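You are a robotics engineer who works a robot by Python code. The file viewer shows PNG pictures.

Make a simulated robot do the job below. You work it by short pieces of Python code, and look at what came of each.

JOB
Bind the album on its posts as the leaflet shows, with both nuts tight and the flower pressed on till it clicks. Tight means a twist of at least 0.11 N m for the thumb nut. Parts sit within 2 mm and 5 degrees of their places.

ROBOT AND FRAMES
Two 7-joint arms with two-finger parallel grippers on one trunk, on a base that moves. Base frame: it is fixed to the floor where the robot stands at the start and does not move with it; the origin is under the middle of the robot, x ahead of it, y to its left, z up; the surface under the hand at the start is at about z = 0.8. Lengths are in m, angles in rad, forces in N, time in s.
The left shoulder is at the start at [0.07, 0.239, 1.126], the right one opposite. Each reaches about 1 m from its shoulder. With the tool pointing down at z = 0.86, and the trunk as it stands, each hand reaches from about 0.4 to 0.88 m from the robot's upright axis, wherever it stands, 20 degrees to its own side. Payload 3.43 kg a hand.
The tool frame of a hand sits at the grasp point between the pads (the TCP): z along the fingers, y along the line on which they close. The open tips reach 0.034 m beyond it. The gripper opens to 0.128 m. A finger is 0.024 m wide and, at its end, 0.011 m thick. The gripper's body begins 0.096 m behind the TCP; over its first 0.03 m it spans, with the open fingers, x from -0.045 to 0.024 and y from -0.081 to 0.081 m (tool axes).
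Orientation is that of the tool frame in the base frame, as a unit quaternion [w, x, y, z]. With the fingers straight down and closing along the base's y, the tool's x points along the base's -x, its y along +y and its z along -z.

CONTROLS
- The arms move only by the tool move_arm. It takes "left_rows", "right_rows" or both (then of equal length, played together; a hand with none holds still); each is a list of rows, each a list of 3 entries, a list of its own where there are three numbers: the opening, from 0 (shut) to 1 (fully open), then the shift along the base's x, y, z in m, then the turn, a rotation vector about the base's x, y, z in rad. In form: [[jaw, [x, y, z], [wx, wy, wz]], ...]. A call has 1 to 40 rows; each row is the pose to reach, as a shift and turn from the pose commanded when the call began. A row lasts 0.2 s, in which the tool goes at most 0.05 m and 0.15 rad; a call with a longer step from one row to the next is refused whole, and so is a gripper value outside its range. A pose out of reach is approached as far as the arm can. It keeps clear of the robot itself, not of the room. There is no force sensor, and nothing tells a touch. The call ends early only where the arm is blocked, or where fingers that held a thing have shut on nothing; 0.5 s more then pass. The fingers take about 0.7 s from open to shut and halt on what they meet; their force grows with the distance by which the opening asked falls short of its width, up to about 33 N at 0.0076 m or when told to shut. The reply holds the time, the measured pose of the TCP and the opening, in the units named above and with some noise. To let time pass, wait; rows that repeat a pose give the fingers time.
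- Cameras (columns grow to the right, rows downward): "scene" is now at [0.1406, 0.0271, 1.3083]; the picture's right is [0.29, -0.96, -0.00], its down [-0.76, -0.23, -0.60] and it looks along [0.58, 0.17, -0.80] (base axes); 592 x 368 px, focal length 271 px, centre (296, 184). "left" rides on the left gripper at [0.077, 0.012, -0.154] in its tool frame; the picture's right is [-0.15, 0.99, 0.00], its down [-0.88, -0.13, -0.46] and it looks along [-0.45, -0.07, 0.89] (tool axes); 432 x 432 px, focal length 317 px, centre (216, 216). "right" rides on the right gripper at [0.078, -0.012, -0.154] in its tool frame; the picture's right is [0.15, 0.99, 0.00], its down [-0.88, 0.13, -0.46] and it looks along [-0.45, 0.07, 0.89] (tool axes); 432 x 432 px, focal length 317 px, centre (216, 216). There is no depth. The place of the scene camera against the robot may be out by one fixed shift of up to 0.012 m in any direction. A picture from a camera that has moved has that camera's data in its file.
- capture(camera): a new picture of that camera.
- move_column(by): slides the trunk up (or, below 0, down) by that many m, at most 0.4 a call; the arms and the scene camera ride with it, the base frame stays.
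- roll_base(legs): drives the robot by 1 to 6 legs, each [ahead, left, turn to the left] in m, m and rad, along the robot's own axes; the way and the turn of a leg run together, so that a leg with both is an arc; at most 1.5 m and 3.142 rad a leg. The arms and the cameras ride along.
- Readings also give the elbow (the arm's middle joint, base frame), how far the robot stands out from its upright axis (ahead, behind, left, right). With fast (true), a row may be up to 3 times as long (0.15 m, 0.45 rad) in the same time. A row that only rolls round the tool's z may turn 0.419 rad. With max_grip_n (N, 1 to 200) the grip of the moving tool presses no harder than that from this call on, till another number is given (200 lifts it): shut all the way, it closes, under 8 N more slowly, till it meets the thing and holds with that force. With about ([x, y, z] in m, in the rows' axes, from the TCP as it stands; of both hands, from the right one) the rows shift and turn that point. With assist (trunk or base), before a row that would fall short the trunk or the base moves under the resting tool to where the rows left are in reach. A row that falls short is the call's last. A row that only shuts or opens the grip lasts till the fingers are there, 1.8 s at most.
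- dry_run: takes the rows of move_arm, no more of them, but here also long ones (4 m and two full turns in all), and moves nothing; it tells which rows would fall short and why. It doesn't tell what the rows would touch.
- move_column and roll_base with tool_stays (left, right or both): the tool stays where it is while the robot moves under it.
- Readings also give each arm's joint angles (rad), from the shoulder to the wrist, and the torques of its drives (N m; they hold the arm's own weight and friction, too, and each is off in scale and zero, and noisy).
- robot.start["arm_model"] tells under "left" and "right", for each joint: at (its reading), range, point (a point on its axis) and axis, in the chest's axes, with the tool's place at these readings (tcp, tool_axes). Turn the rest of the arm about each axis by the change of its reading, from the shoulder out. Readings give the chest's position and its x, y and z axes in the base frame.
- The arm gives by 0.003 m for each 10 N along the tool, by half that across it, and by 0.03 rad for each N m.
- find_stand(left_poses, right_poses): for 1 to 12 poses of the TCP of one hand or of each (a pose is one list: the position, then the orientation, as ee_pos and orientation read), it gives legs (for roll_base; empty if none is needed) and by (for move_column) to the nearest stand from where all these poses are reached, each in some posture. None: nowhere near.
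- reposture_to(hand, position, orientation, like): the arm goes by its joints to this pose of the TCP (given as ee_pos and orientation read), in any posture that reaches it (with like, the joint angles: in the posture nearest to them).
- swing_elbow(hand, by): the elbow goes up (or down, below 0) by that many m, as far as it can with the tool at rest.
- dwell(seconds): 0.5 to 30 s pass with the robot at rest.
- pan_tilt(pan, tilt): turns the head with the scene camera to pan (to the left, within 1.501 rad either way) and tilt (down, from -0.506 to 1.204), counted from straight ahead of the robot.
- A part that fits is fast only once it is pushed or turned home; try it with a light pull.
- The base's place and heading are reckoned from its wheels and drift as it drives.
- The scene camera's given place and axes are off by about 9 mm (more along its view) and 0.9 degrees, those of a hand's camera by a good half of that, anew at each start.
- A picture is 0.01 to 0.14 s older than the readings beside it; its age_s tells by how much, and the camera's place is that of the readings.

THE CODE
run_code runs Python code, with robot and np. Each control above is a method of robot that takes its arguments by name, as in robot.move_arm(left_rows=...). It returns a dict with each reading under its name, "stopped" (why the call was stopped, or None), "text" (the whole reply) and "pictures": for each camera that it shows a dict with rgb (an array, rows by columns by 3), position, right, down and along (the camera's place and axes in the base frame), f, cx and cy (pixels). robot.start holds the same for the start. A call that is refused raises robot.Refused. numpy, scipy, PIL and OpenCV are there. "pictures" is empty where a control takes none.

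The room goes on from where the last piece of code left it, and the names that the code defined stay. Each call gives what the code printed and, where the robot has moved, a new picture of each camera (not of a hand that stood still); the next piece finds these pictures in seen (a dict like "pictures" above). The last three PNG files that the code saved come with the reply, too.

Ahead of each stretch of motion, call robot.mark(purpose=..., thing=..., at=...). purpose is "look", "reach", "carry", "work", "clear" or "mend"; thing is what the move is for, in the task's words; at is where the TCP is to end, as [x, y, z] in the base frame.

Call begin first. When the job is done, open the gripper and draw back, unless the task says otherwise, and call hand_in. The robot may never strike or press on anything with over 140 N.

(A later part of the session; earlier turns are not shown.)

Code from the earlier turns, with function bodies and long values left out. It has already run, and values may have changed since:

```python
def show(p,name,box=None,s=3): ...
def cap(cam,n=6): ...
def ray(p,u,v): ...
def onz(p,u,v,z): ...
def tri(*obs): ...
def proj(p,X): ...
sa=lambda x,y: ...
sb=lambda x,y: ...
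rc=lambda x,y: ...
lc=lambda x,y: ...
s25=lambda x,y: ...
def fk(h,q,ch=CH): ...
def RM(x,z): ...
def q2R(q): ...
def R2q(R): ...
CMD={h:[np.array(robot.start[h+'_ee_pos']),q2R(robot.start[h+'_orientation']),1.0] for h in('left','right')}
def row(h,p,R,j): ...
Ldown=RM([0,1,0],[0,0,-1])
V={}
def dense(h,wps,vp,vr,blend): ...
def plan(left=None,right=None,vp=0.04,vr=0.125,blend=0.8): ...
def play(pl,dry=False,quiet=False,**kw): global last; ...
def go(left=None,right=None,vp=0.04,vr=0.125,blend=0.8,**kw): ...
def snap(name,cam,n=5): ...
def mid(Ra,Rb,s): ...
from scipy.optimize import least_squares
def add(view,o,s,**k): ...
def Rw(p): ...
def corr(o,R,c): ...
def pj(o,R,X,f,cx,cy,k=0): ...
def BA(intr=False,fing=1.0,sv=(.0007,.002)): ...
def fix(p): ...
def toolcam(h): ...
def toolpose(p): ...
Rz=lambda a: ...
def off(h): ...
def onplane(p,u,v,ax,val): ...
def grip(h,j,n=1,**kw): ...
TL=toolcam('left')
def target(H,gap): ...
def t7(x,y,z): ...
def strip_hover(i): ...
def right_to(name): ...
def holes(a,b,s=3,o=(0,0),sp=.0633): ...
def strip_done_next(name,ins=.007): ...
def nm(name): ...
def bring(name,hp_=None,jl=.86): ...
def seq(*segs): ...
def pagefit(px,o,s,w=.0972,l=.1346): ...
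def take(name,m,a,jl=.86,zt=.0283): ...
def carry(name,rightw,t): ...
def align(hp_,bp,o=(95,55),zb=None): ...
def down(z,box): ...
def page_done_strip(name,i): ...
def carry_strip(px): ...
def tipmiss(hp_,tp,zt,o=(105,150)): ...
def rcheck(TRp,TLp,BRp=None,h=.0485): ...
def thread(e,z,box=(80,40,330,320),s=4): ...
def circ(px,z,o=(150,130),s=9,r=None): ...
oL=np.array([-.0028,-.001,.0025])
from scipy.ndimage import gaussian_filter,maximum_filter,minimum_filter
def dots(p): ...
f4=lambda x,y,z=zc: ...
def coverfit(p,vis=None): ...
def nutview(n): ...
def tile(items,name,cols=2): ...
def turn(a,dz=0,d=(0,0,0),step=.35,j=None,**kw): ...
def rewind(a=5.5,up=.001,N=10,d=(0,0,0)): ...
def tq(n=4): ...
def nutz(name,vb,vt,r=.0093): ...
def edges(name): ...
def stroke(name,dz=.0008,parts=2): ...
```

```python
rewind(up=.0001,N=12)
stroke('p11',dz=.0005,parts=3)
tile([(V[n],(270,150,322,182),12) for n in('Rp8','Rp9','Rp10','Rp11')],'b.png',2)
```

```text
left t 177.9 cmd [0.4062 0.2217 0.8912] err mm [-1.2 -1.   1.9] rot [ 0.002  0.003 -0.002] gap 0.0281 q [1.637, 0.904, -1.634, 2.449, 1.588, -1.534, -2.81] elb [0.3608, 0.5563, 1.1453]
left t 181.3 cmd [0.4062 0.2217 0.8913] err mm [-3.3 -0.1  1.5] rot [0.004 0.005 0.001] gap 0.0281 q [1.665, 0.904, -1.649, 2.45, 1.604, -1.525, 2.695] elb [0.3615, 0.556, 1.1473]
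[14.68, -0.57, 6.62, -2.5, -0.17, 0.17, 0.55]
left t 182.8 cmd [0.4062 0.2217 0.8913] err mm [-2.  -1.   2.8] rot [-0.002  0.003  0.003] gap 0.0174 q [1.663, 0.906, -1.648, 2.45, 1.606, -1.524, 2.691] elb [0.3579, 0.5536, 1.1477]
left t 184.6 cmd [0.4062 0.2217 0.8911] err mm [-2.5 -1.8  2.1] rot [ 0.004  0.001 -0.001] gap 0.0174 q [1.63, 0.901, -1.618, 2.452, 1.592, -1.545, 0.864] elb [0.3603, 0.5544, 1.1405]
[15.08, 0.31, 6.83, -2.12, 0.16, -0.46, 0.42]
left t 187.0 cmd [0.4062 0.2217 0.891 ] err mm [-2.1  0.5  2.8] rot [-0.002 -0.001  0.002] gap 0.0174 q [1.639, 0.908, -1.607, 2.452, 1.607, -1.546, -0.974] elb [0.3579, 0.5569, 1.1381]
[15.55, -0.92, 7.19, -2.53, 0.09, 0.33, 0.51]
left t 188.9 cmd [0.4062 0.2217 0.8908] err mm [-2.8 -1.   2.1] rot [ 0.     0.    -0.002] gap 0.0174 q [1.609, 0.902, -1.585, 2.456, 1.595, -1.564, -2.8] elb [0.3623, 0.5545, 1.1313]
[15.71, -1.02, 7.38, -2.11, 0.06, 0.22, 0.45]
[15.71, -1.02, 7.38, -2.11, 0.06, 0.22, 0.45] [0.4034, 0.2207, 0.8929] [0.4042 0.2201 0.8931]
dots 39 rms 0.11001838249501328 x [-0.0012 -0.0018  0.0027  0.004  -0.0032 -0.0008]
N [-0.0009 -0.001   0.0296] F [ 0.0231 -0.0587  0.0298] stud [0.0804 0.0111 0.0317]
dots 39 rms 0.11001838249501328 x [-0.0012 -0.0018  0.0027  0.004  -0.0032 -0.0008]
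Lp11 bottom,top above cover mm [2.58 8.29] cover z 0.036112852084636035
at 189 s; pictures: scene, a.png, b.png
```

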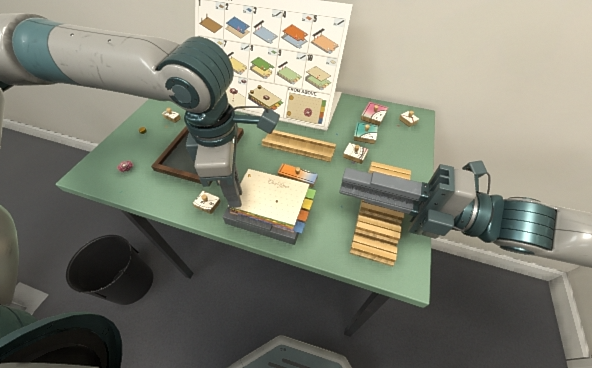

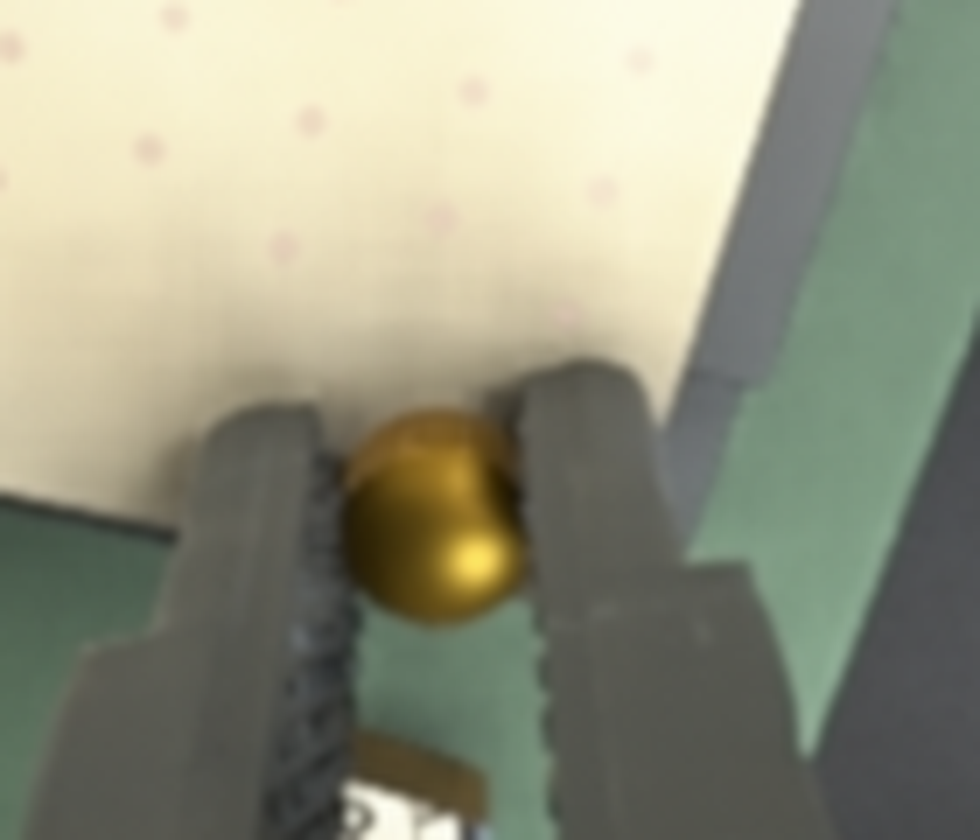

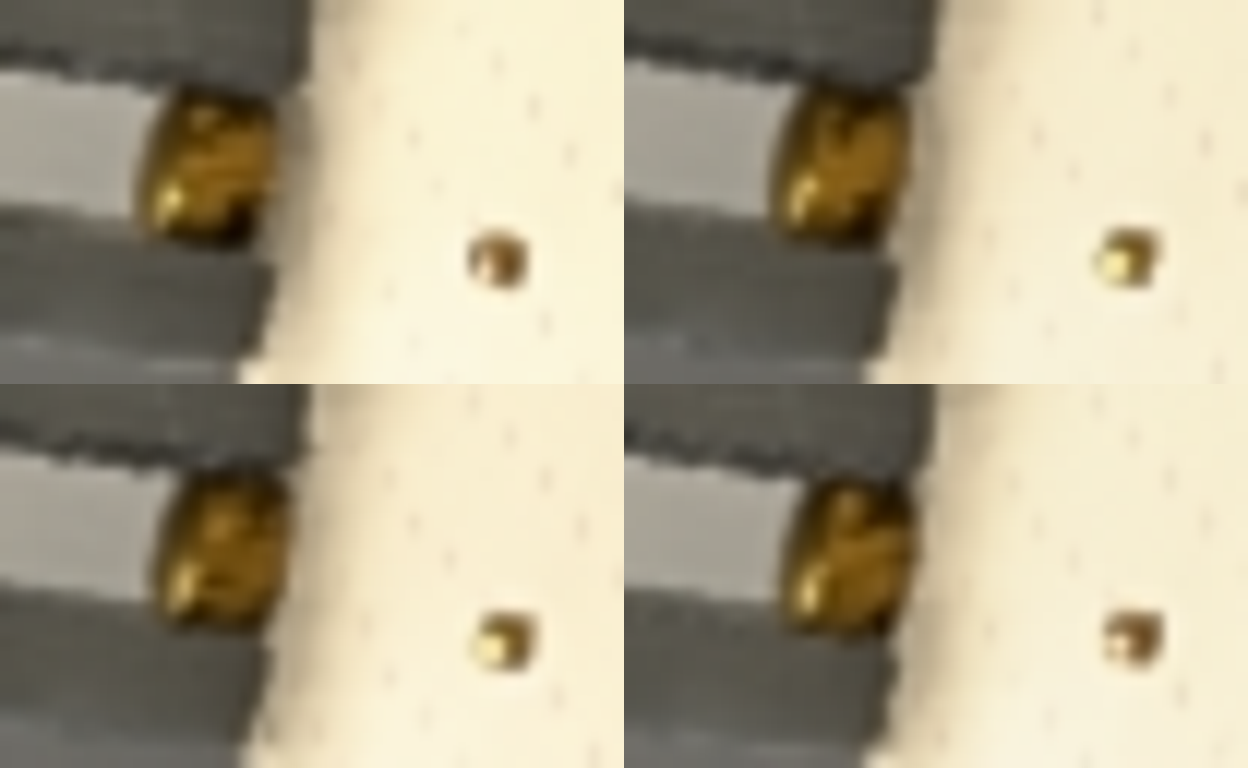

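```python
snap('Lk0','left',24)
grip('left',0,max_grip_n=20)
snap('Lk1','left',24)
r=turn(.07)
snap('Lk2','left',24)
r=turn(.07)
snap('Lk3','left',24)
def kn(names):
    its=[]
    for n in names:
        im=V[n]['rgb'];hpf=im-gaussian_filter(im,(0,1.2,0));its.append(({'rgb':im+6*hpf},(196,184,230,202),20))
    tile(its,'a.png',2)
kn(['Lk0','Lk1','Lk2','Lk3'])
tq(3)
```

```text
left t 189.4 cmd [0.4062 0.2217 0.8908] err mm [-2.8 -1.1  2.1] rot [ 0.     0.    -0.002] gap 0.017 q [1.609, 0.902, -1.585, 2.454, 1.595, -1.564, -2.801] elb [0.3623, 0.5545, 1.1313]
left t 190.1 cmd [0.4062 0.2217 0.8908] err mm [-2.7 -1.4  2.1] rot [ 0.004 -0.001  0.002] gap 0.017 q [1.607, 0.901, -1.583, 2.454, 1.595, -1.566, -2.866] elb [0.3623, 0.5545, 1.1313]
[15.07, -0.68, 7.28, -2.14, 0.03, 0.11, 0.38]
left t 190.8 cmd [0.4062 0.2217 0.8908] err mm [-2.5 -1.1  2.2] rot [-0.     0.003  0.004] gap 0.017 q [1.606, 0.906, -1.58, 2.454, 1.595, -1.566, -2.937] elb [0.36, 0.5552, 1.1333]
[15.17, -0.53, 6.86, -2.23, 0.21, 0.11, 0.44]
[0.38, 0.43, 0.5] [15.9733 -0.54    7.15   -2.0967 -0.0067  0.33    0.4367]
at 192 s; pictures: scene, left, a.png
```

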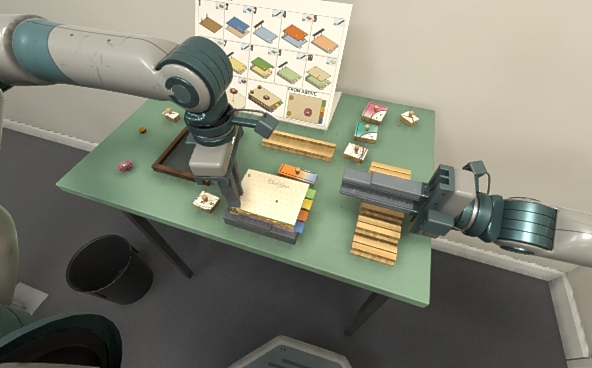

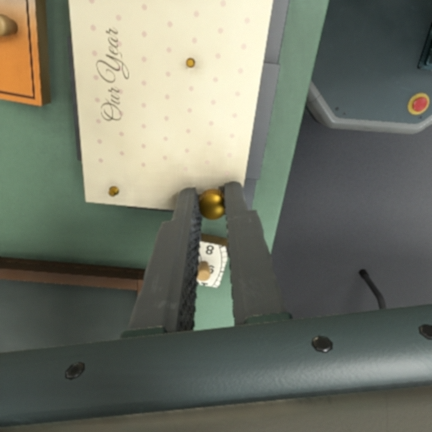

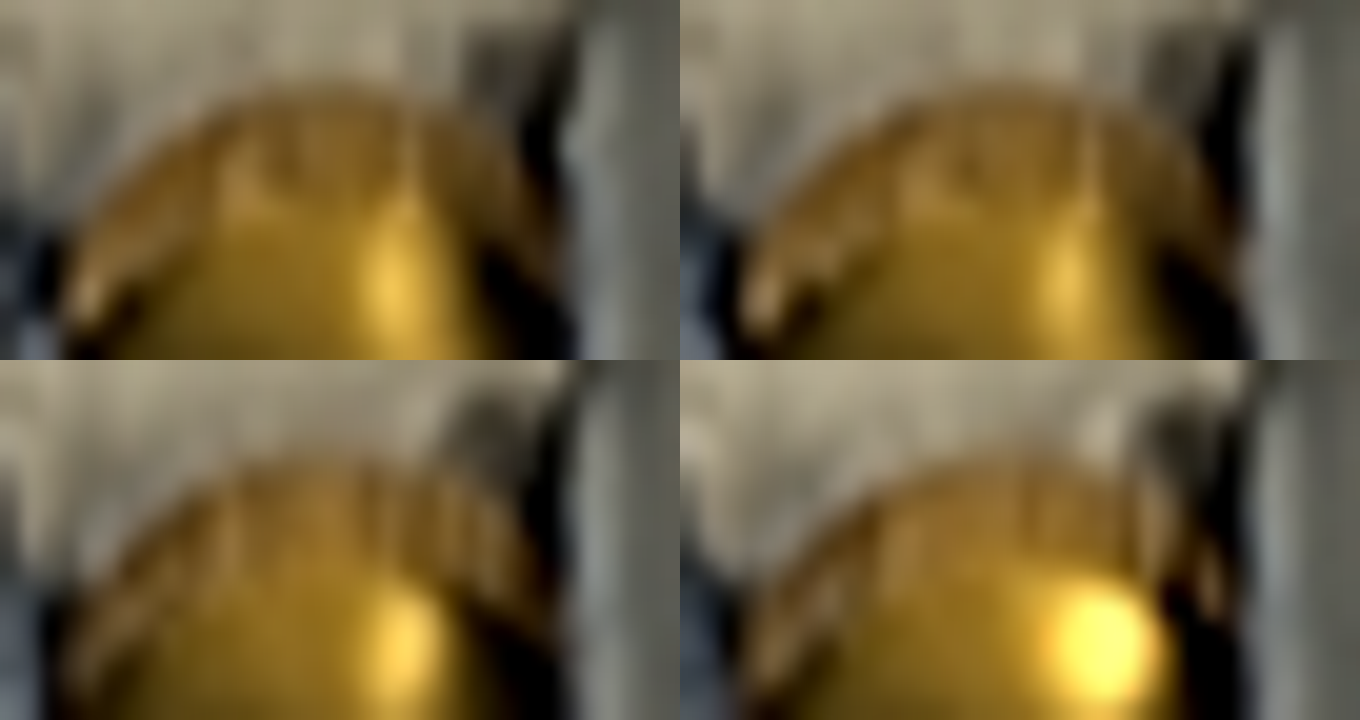

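```python
def gray(n): 
    g=V[n]['rgb'][...,2].astype('float32');return g
def shift(a,b,box,ch=2):
    A=gaussian_filter(V[a]['rgb'][...,ch],.8);B=gaussian_filter(V[b]['rgb'][...,ch],.8)
    from scipy.ndimage import map_coordinates
    yy,xx=np.mgrid[box[1]:box[3],box[0]:box[2]];T=A[yy,xx].ravel()
    def f(x):
        s=map_coordinates(B,[yy+x[1],xx+x[0]],order=3).ravel();M=np.c_[s,np.ones_like(s)]
        return np.r_[M@np.linalg.lstsq(M,T,rcond=None)[0]-T,x[1]*3]
    return least_squares(f,[0.1,0.1],diff_step=.01).x
for n in('Rp8','Rp9','Rp10','Rp11'):
    a=shift('Rp5',n,(277,160,287,166));b=shift('Rp5',n,(297,110,306,118));c=shift('Rp5',n,(293,122,306,140));d=shift('Rp5',n,(306,166,318,177));e=shift('Rp5',n,(335,190,365,245))
    print(n,'dome',a,'farpost',b,'spine',c,'stud',d,'tabs',e,'rel',a[0]-c[0],a[0]-d[0],a[0]-e[0])
for n in('Lk1','Lk2','Lk3'): nutz(n,*edges(n))
```

```text
Rp8 dome [0.4109 0.2412] farpost [-0.1044  0.6396] spine [-0.0931 -0.1058] stud [-0.6429  0.3052] tabs [-0.6088  0.0788] rel 0.5040161743006301 1.0537974767033615 1.0196865966827853
Rp9 dome [ 1.091  -0.2435] farpost [0.0935 0.0961] spine [-0.1013  0.0269] stud [-0.0634 -0.0858] tabs [-0.0024 -0.0468] rel 1.192338860920784 1.154422908849648 1.0933951823314403
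Rp10 dome [ 1.6023 -0.1852] farpost [-0.0193 -0.1866] spine [-0.019   0.0205] stud [ 0.0383 -0.0821] tabs [ 0.1514 -0.0354] rel 1.6213635861285225 1.5640873275853806 1.450968848433467
Rp11 dome [1.8188 0.5307] farpost [-0.1765  0.2908] spine [0.0502 0.2796] stud [ 0.2999 -0.2991] tabs [0.1783 0.4215] rel 1.7686919223647122 1.518940595494164 1.6405619159559932
dots 39 rms 0.11025184442250234 x [-0.0012 -0.0018  0.0027  0.0029 -0.003  -0.0014]
Lk1 bottom,top above cover mm [2.6  8.26] cover z 0.036159536588745766
dots 39 rms 0.09788980723286676 x [-0.0008 -0.0015  0.0022  0.0031 -0.0018  0.0003]
Lk2 bottom,top above cover mm [2.63 8.14] cover z 0.036080685384871504
dots 40 rms 0.10311540283765183 x [-0.0015 -0.0022  0.0018  0.003  -0.0012 -0.    ]
Lk3 bottom,top above cover mm [2.7  8.17] cover z 0.03616561596832372
at 192 s; pictures: none, as the robot has not moved
```

```python
r=grip('left',.22);print(r['left_joint torques'])
turn(-1.6,step=.41)
r=grip('left',0,max_grip_n=200);print(r['left_joint torques'])
for a in(.12,.25):
    r=turn(a,step=.13)
tq(4)
snap('Lk4','left',12);nutz('Lk4',*edges('Lk4'));show(V['Lk4'],'a.png',(150,130,290,250),7)
```

```text
left t 192.9 cmd [0.4062 0.2217 0.8908] err mm [-2.5 -1.4  2.4] rot [-0.004  0.001  0.002] gap 0.0279 q [1.606, 0.904, -1.58, 2.452, 1.597, -1.564, -2.941] elb [0.36, 0.5552, 1.1333]
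[16.07, -0.79, 7.42, -2.56, 0.01, 0.2, 0.5]
left t 194.3 cmd [0.4062 0.2217 0.8908] err mm [-2.8 -1.2  3.2] rot [-0.002 -0.     0.004] gap 0.0279 q [1.66, 0.904, -1.616, 2.454, 1.618, -1.543, -1.339] elb [0.3587, 0.556, 1.1396]
[15.78, -1.14, 7.31, -2.23, -0.2, 0.03, 0.52]
left t 194.9 cmd [0.4062 0.2217 0.8908] err mm [-2.7 -1.4  3.1] rot [ 0.    -0.002 -0.   ] gap 0.0167 q [1.658, 0.904, -1.616, 2.454, 1.618, -1.543, -1.342] elb [0.359, 0.557, 1.1386]
[16.0, -1.62, 7.38, -2.82, -0.07, 0.13, 0.61]
left t 195.8 cmd [0.4062 0.2217 0.8908] err mm [-2.7 -1.3  3. ] rot [ 0.    -0.004  0.007] gap 0.0167 q [1.655, 0.906, -1.613, 2.454, 1.618, -1.546, -1.457] elb [0.3558, 0.5547, 1.1385]
[14.15, -1.63, 6.28, -2.33, 0.11, -0.05, 0.34]
left t 196.8 cmd [0.4062 0.2217 0.8908] err mm [-2.8 -1.4  3. ] rot [ 0.002 -0.     0.003] gap 0.0167 q [1.646, 0.902, -1.602, 2.452, 1.618, -1.553, -1.709] elb [0.3595, 0.5545, 1.1334]
[14.25, -1.67, 6.66, -2.63, -0.11, 0.38, 0.26]
[0.37, 0.4, 0.43, 0.5] [14.845  -1.3475  6.385  -2.45   -0.09    0.4325  0.425 ]
dots 45 rms 0.08930026792506345 x [ 0.0009 -0.0018  0.0036 -0.0001 -0.0088  0.0005]
Lk4 bottom,top above cover mm [9.97 8.6 ] cover z 0.037079083146365495
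at 199 s; pictures: scene, left, a.png
```

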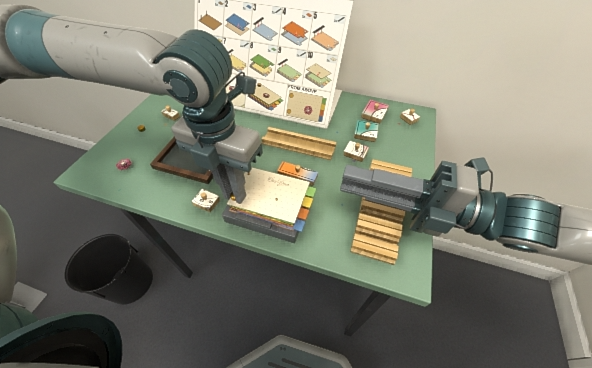

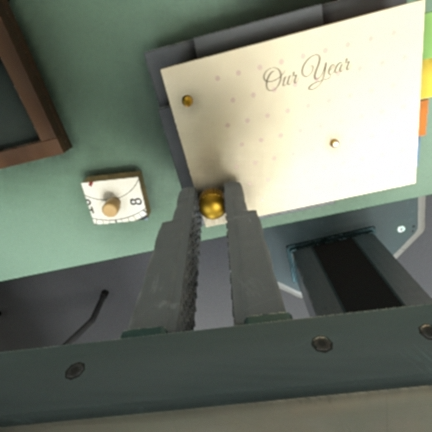

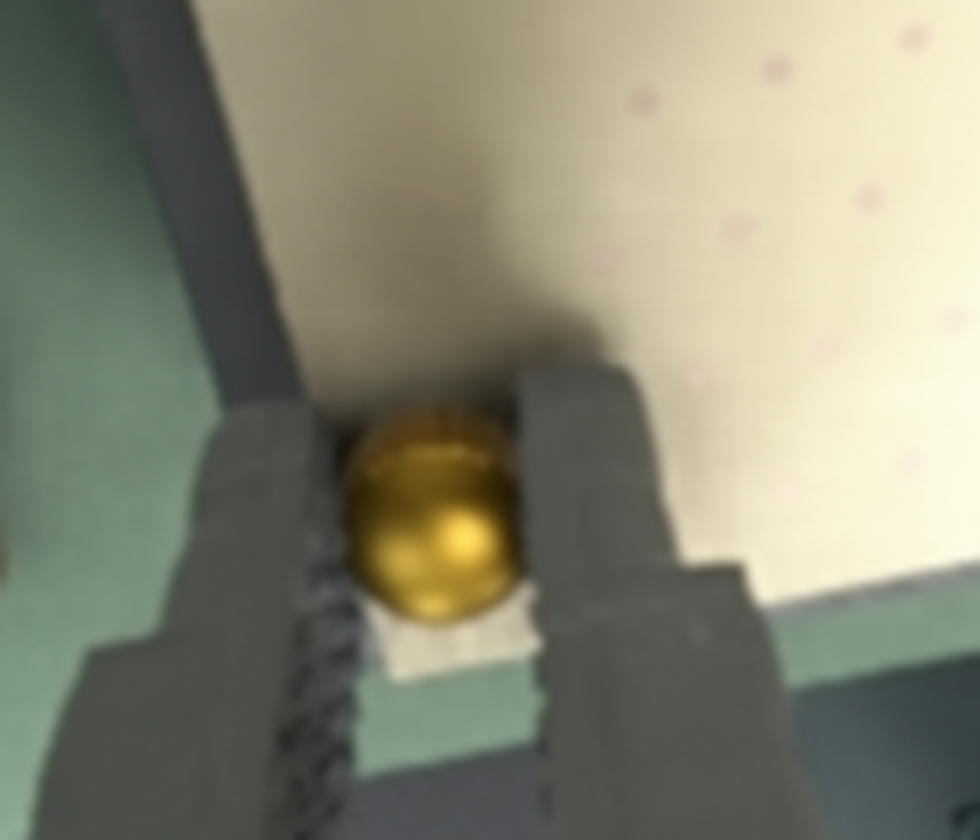

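```python
r=turn(.3,step=.15)
NUT1=CMD['left'][0].copy()
if r['left_joint torques'][6]<.37:
    c,R,_=CMD['left']
    robot.mark(purpose='clear',thing='thumb nut',at=(c+[0,0,.04]).tolist())
    grip('left',.26)
    y0=np.arctan2(-R[0,0],R[1,0]);print('yaw',y0)
    n2=np.array([.5768,.5866,.8360])-oL
    robot.mark(purpose='reach',thing='second thumb nut',at=n2.tolist())
    Y=lambda a:Rz(a)@Ldown
    pl=plan(left=[([c[0],c[1],.935],Y(y0+.15),.26),([(c[0]+n2[0])/2,(c[1]+n2[1])/2,.925],Y((y0+.3)/2),.28),([n2[0],n2[1],.90],Y(.2),.28),(n2+[0,0,.022],Y(.3),.28)],blend=.6,vr=.14)
    d=play(pl,dry=True);assert 'every row' in d,d
    r=play(pl)
    snap('Ln2','left',8);show(V['Ln2'],'a.png',(150,130,290,250),9);print(toolpose(V['Ln2'])[0])
    snap('Rn2','right',10);show(V['Rn2'],'b.png',(270,90,380,240),8)
```

```text
left t 199.8 cmd [0.4062 0.2217 0.8908] err mm [-2.8 -1.5  2.9] rot [ 0.002 -0.     0.006] gap 0.0167 q [1.637, 0.902, -1.592, 2.452, 1.62, -1.562, -2.005] elb [0.3603, 0.5523, 1.1337]
[14.21, -1.63, 6.86, -2.24, 0.02, 0.29, 0.32]
left t 200.3 cmd [0.4062 0.2217 0.8908] err mm [-1.7 -2.2  1.8] rot [-0.006  0.001 -0.002] gap 0.0337 q [1.634, 0.908, -1.59, 2.454, 1.616, -1.555, -2.019] elb [0.3589, 0.5568, 1.1319]
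yaw -1.9899999999999987
left t 205.0 cmd [0.5796 0.5876 0.8555] err mm [-3.  -2.   0.8] rot [-0.001 -0.002 -0.002] gap 0.0367 q [1.585, 1.241, -1.644, 1.482, 1.58, -1.508, -1.033] elb [0.2402, 0.6338, 1.1146]
[0.5776 0.5877 0.8579]
at 205 s; pictures: scene, left, a.png, b.png
```

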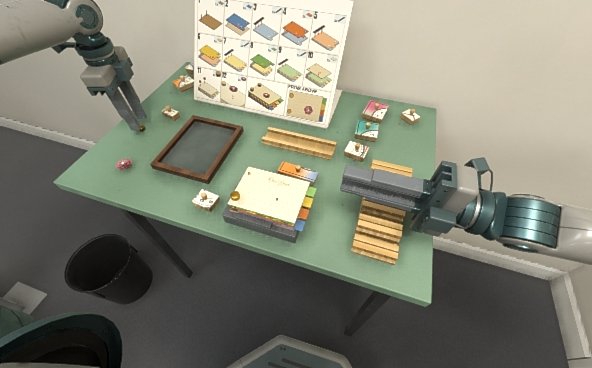

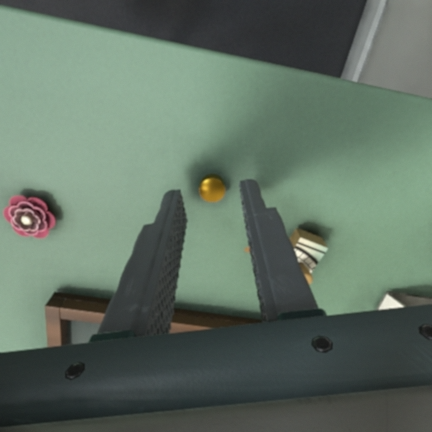

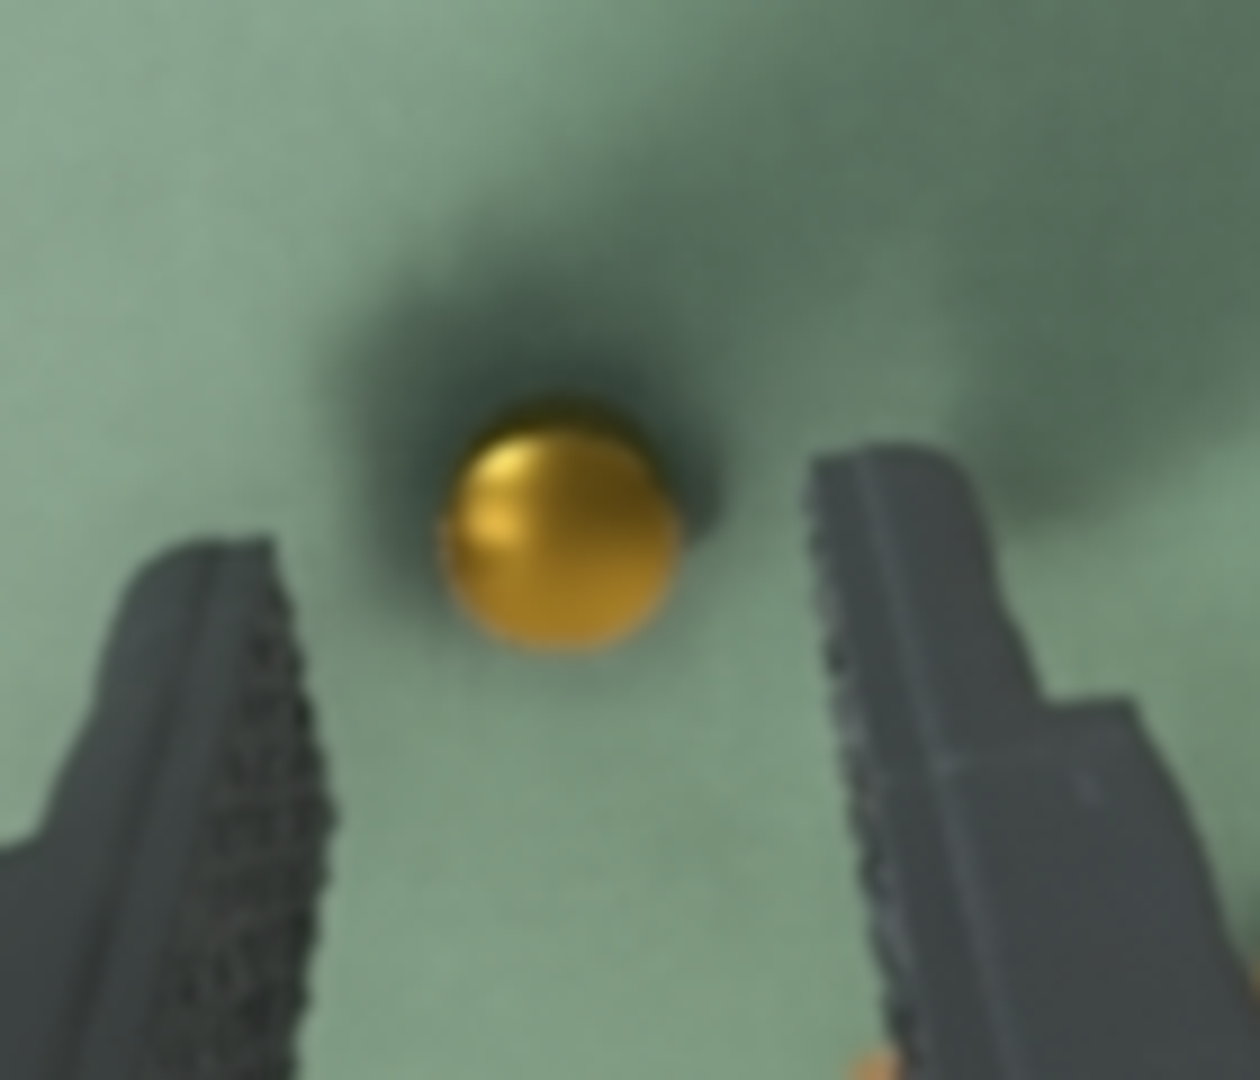

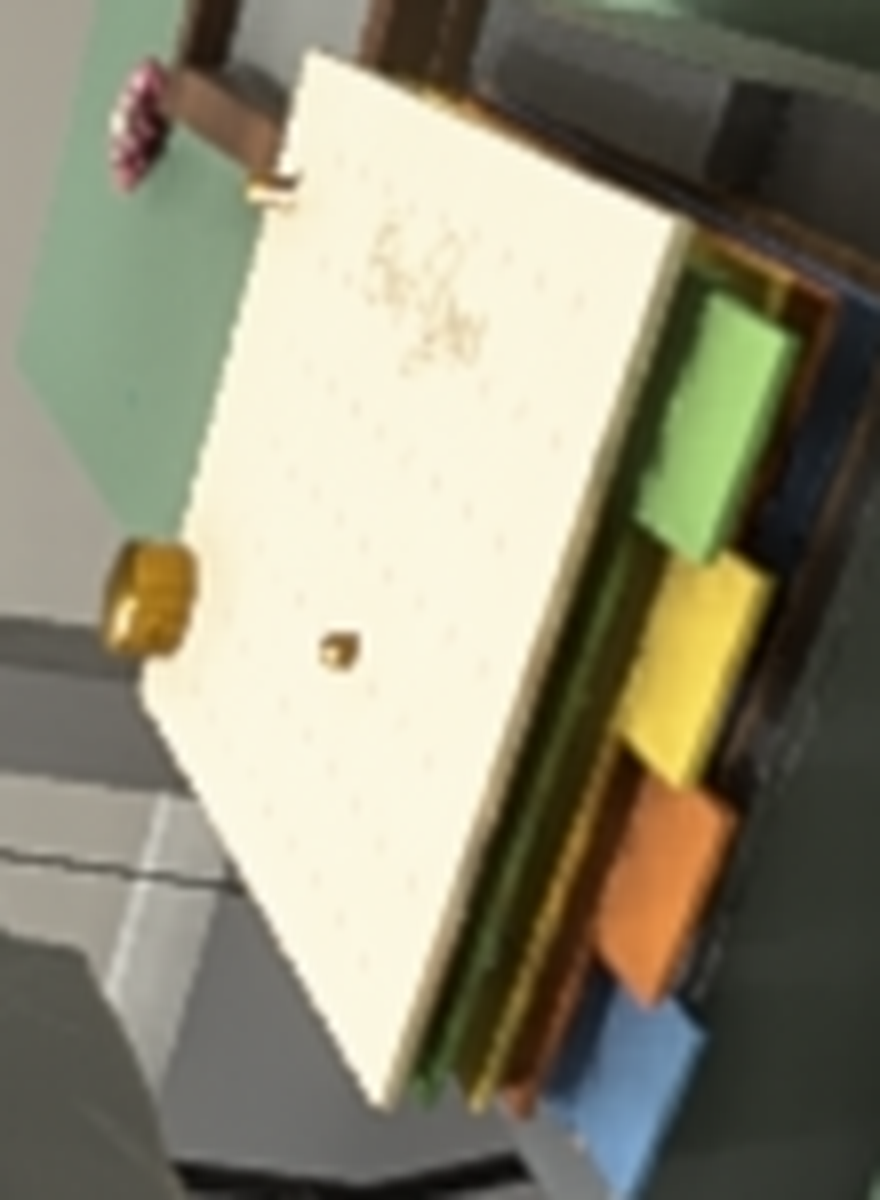

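```python
m=circ([(441,545),(682,533),(565,656),(560,425),(477,623),(650,617),(470,466),(645,456)],.0505);print(m)
c,R,_=CMD['left'];g=c+R@[m[0]+.0001,m[1]+.0004,.0217]
go(left=[(g,R,.24)],vp=.008)
snap('Ln2b','left',8)
r=grip('left',0,max_grip_n=14)
snap('Ln2c','left',8);print(edges('Ln2c'),edges('Ln1c'))
assert .015<r['left_finger_gap']<.02
t=np.array([NUT1[0]+.0633,NUT1[1]-.0027,.9015]);Rs2=Y(2.95)
c,R,_=CMD['left']
robot.mark(purpose='carry',thing='second thumb nut',at=(t-[0,0,.008]).tolist())
pl=plan(left=[([c[0],c[1],.895],Y(.45),0),([c[0]-.02,c[1]-.07,.93],Y(.9),0),([t[0],t[1],.93],Rs2,0),(t,Rs2,0)],blend=.6,vr=.14)
d=play(pl,dry=True);assert 'every row' in d,d
r=play(pl);print([l for l in r['text'].split('\n') if 'allow' in l])
F=nutview('q1');show(V['Lq1'],'c.png',(130,20,410,260),5);print(F)
```

```text
[ 0.0012 -0.0003  0.0094]
left t 206.3 cmd [0.5793 0.5888 0.8338] err mm [-2.1 -2.   3.1] rot [-0.006  0.002 -0.005] gap 0.0307 q [1.583, 1.236, -1.696, 1.471, 1.588, -1.456, -1.04] elb [0.2398, 0.6312, 1.1141]
left t 207.4 cmd [0.5793 0.5888 0.8338] err mm [-1.7 -2.5  2.9] rot [ 0.002 -0.001 -0.001] gap 0.0169 q [1.581, 1.234, -1.695, 1.475, 1.581, -1.456, -1.033] elb [0.2398, 0.6312, 1.1141]
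(np.float64(190.6407129399534), np.float64(222.98610259995158)) (np.float64(192.2684494689796), np.float64(219.05534833548094))
left t 213.0 cmd [0.4695 0.219  0.9015] err mm [-2.1  0.6  2.6] rot [ 0.001  0.006 -0.003] gap 0.0169 q [1.744, 0.857, -1.698, 2.251, 1.662, -1.504, 2.759] elb [0.372, 0.543, 1.1623]
["left joints allow a turn about the tool's z of: [5.76, -0.175]"]
[16.83, -1.29, 7.7, -3.26, -0.1, 0.21, 0.45] [0.4674, 0.2196, 0.9041] [0.4695 0.2188 0.9053]
dots 40 rms 0.09104832843056403 x [-0.0027 -0.0024  0.0013  0.0009  0.001   0.0019]
N [0.0095 0.0623 0.0408] F [-0.0004  0.0006  0.0405] stud [0.0851 0.0299 0.043 ]
{'N': array([0.0095, 0.0623, 0.0408]), 'F': array([-0.0004,  0.0006,  0.0405]), 'stud': array([0.0851, 0.0299, 0.043 ]), 'hN': array([0.0105, 0.0626, 0.0473]), 'hF': array([ 0.0003, -0.0003,  0.047 ]), 'cFL': array([-0.0124, -0.0178,  0.047 ]), 'cNL': array([0.0039, 0.0824, 0.0474])}
at 213 s; pictures: scene, left, a.png, b.png, c.png
```

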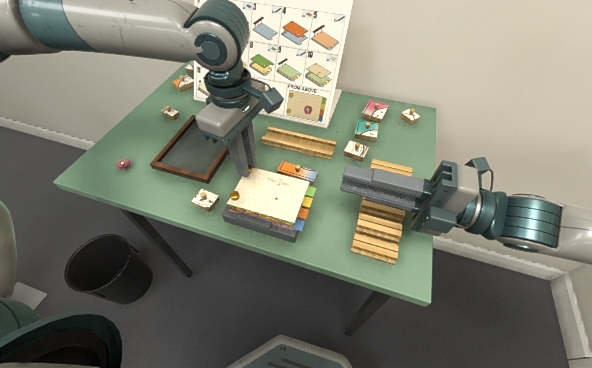

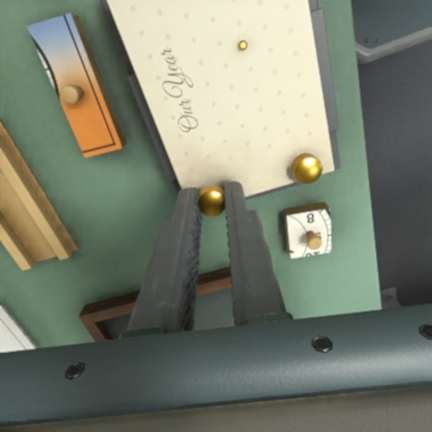

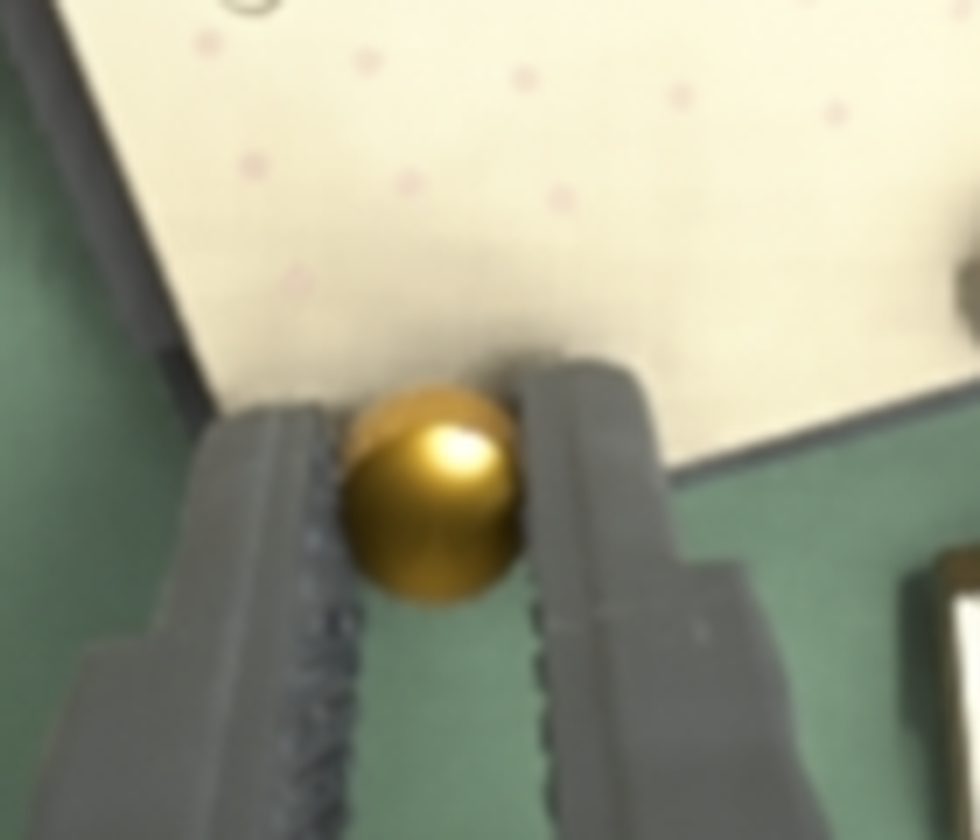

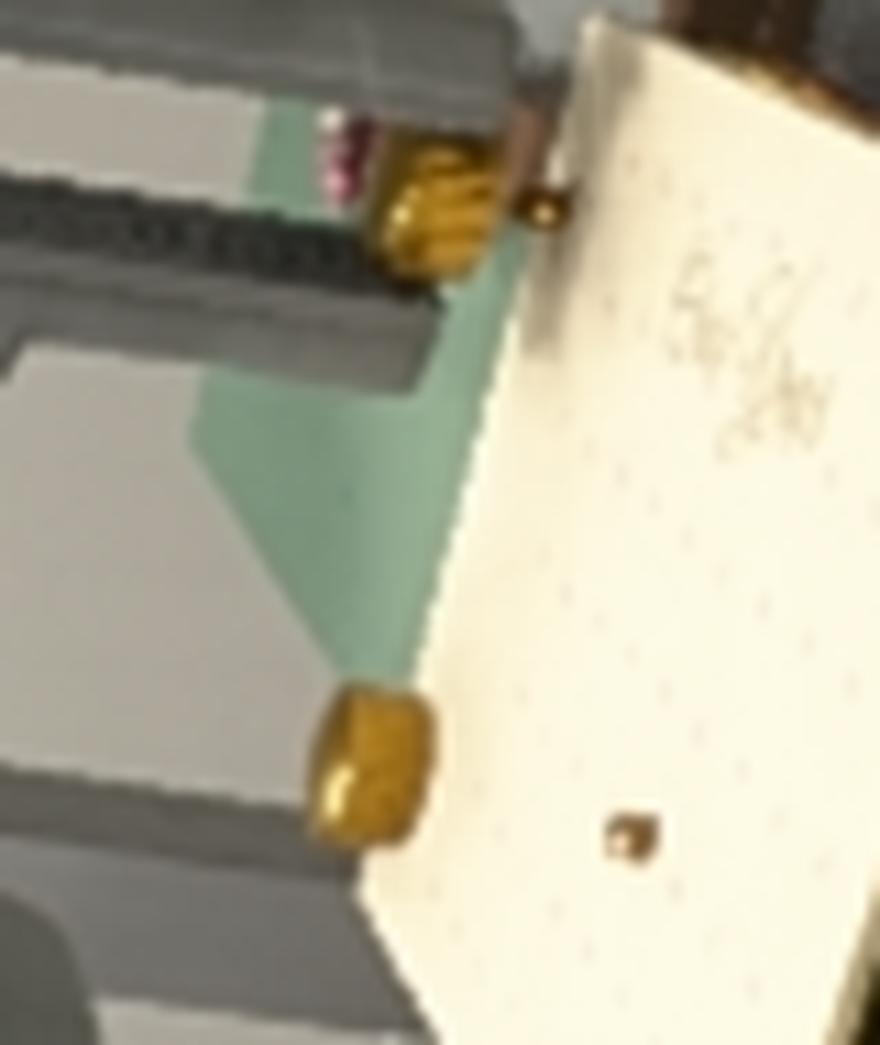

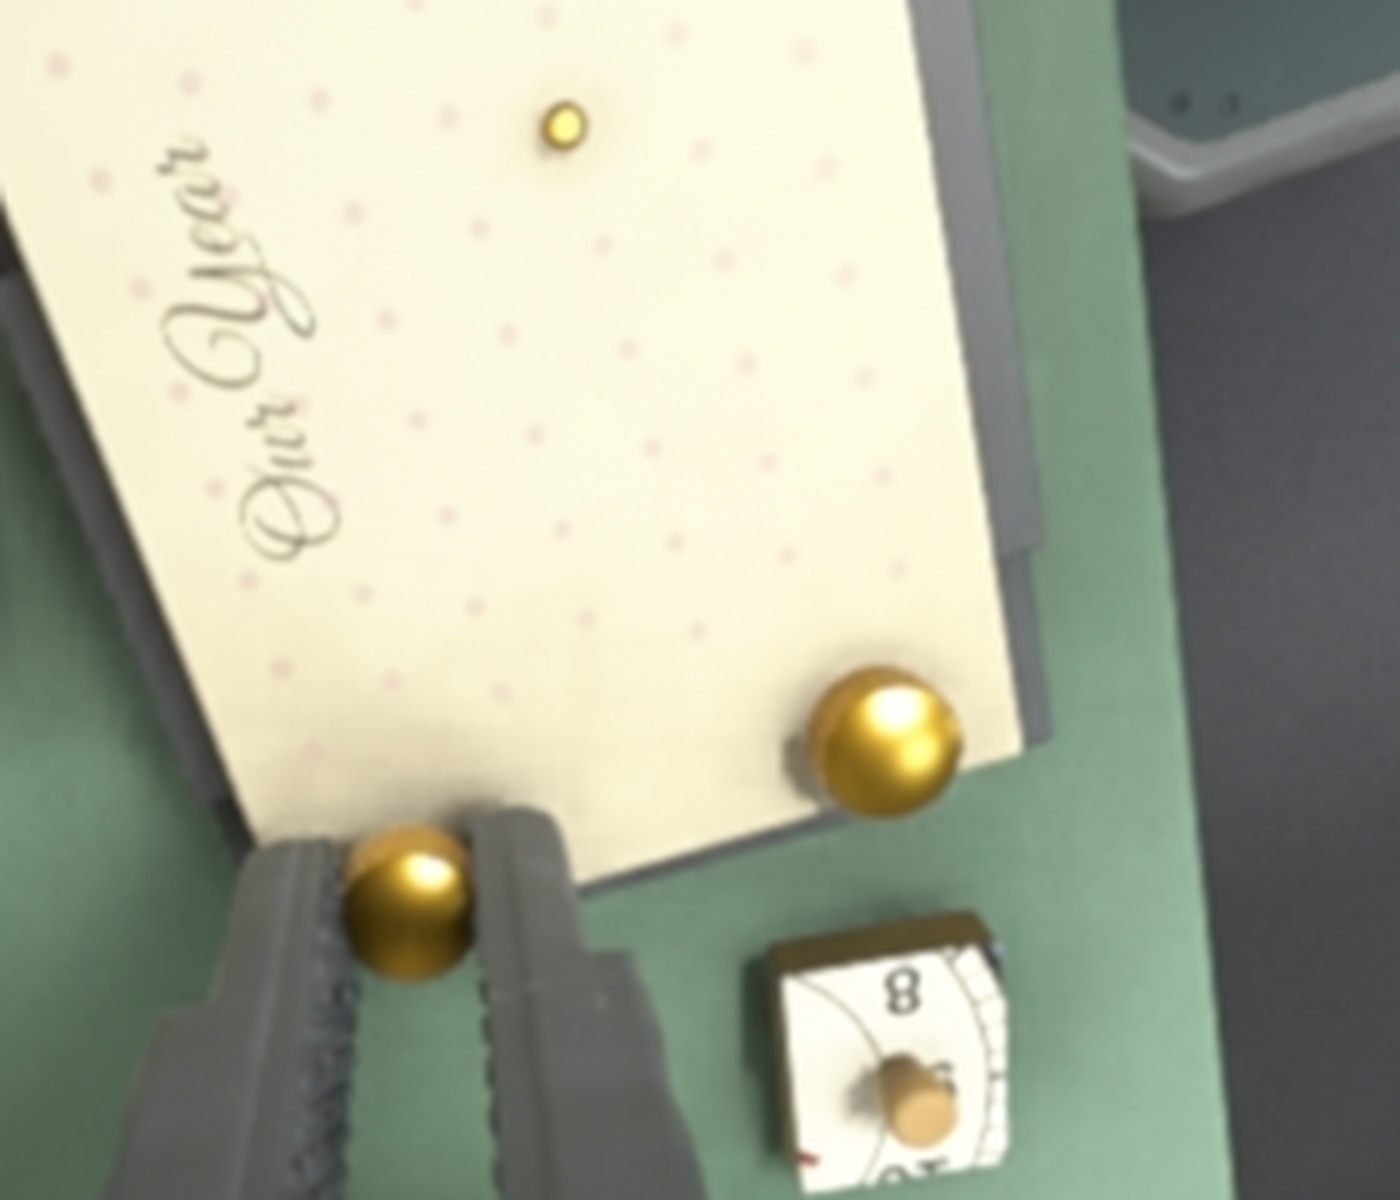

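```python
print('nut2',circ([(433,606),(430,422),(370,583),(505,575),(365,455),(500,447)],.029,s=7,r=.0093))
print('nut1',circ([(809,752),(963,742),(884,819),(885,681),(830,797),(941,795),(829,706),(938,699)],.0393,o=(130,20),s=5))
its=[]
for n in('Lk3','Lk4','Lp11','Lp7'):
    G=coverfit(V[n]);u,v=proj(TL,G['hF']);b=(int(u)-10,int(v)-10,int(u)+10,int(v)+12);its.append((V[n],b,20))
    print(n,b,'F',(proj(TL,G['F'])-b[:2])*20,'hF',(proj(TL,G['hF'])-b[:2])*20,'hFtop',(proj(TL,G['hF']-[0,0,.0065])-b[:2])*20)
tile(its,'a.png',4)
tile([(V['Rq1'],(280,98,315,130),20),(V['Rn2'],(280,98,315,130),20)],'b.png')
```

```text
nut2 [ 0.0008 -0.0005  0.009 ]
nut1 [0.0101 0.0621 0.0095]
dots 40 rms 0.10311540283765183 x [-0.0015 -0.0022  0.0018  0.003  -0.0012 -0.    ]
Lk3 (104, 181, 124, 203) F [175.4568 305.0216] hF [207.7454 200.168 ] hFtop [150.1706 279.4263]
dots 45 rms 0.08930026792506345 x [ 0.0009 -0.0018  0.0036 -0.0001 -0.0088  0.0005]
Lk4 (176, 91, 196, 113) F [179.3752 273.1803] hF [218.1907 206.4999] hFtop [200.9676 236.9465]
dots 39 rms 0.11001838249501328 x [-0.0012 -0.0018  0.0027  0.004  -0.0032 -0.0008]
Lp11 (104, 168, 124, 190) F [179.7309 311.3713] hF [216.1028 208.2008] hFtop [157.6255 281.5315]
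dots 12 rms 0.04717887574943167 x [ 0.001   0.0007  0.0022  0.0007 -0.0011  0.016 ]
Lp7 (300, 177, 320, 199) F [249.0031 276.9618] hF [217.4761 219.7203] hFtop [274.7348 297.151 ]
at 213 s; pictures: a.png, b.png
```

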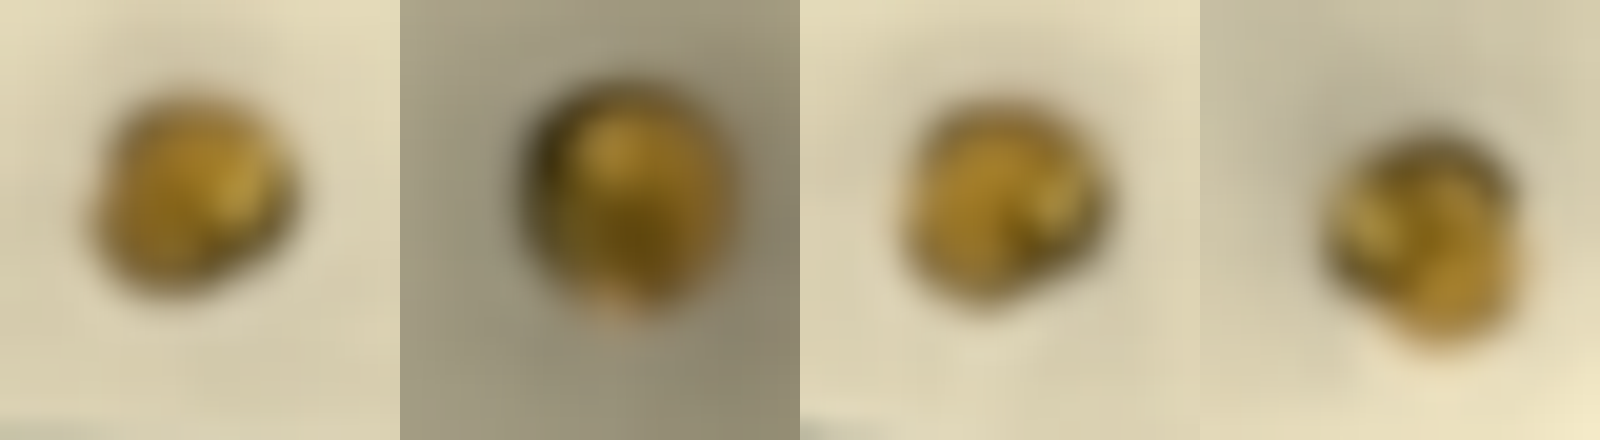

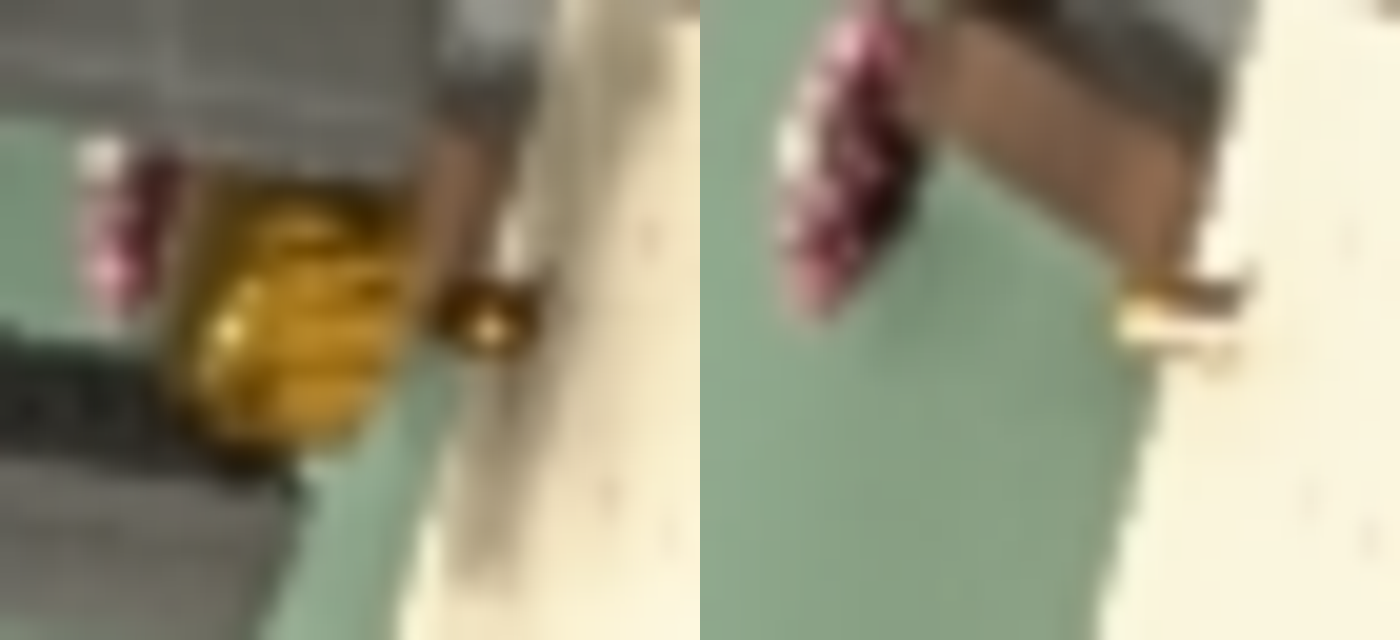

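```python
N2=np.array([.0008,-.0005,0])
def missF(F):
    e=F['hF']+[.0005,0,0]-N2;e[2]=0;print('miss',e*1e3,'cover z',F['hF'][2]);return e
c,R,_=CMD['left']
go(left=[(c-[0,0,.0035],R,0)])
F=nutview('q2');e=missF(F)
assert np.linalg.norm(e)<.0016
c=CMD['left'][0]+R@e*.8
go(left=[(c-[0,0,.0005],R,0),(c-[0,0,.004],R,0)],vp=.0015,blend=.1)
F=nutview('q3');missF(F)
tile([(V[n],(192,178,234,224),11) for n in('Lq1','Lq2','Lq3')],'a.png',3)
tile([(V[n],(283,98,315,130),15) for n in('Rq1','Rq2','Rq3')],'b.png',3)
```

```text
left t 213.8 cmd [0.4695 0.219  0.898 ] err mm [-0.9 -0.2  3.1] rot [ 0.001  0.006 -0.003] gap 0.0169 q [1.737, 0.859, -1.702, 2.253, 1.653, -1.501, 2.759] elb [0.3696, 0.545, 1.1627]
[16.59, -1.26, 7.59, -2.73, -0.11, 0.3, 0.43] [0.4686, 0.2188, 0.9011] [0.4689 0.2175 0.902 ]
dots 40 rms 0.10086092995760085 x [-0.0006 -0.0025  0.0009  0.0016 -0.0011  0.0005]
N [0.0099 0.0619 0.0372] F [-0.      0.0002  0.0369] stud [0.0854 0.0295 0.0396]
miss [ 0.3251 -0.2297  0.    ] cover z 0.043442281277545174
left t 214.7 cmd [0.4696 0.2187 0.894 ] err mm [-1.3  0.4  3.6] rot [ 0.     0.003 -0.003] gap 0.0169 q [1.731, 0.859, -1.703, 2.255, 1.646, -1.497, 2.761] elb [0.3696, 0.5424, 1.158]
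[15.91, -2.08, 7.3, -2.89, 0.18, 0.31, 0.53] [0.4683, 0.2191, 0.8976] [0.4689 0.2179 0.8978]
dots 40 rms 0.09930206699044457 x [-0.0014 -0.0021  0.0026  0.0036 -0.001  -0.0068]
N [0.0098 0.0622 0.0344] F [-0.0006  0.0005  0.0344] stud [0.0852 0.0291 0.0366]
miss [-0.1891  0.1191  0.    ] cover z 0.04086684400009702
at 215 s; pictures: scene, left, a.png, b.png
```

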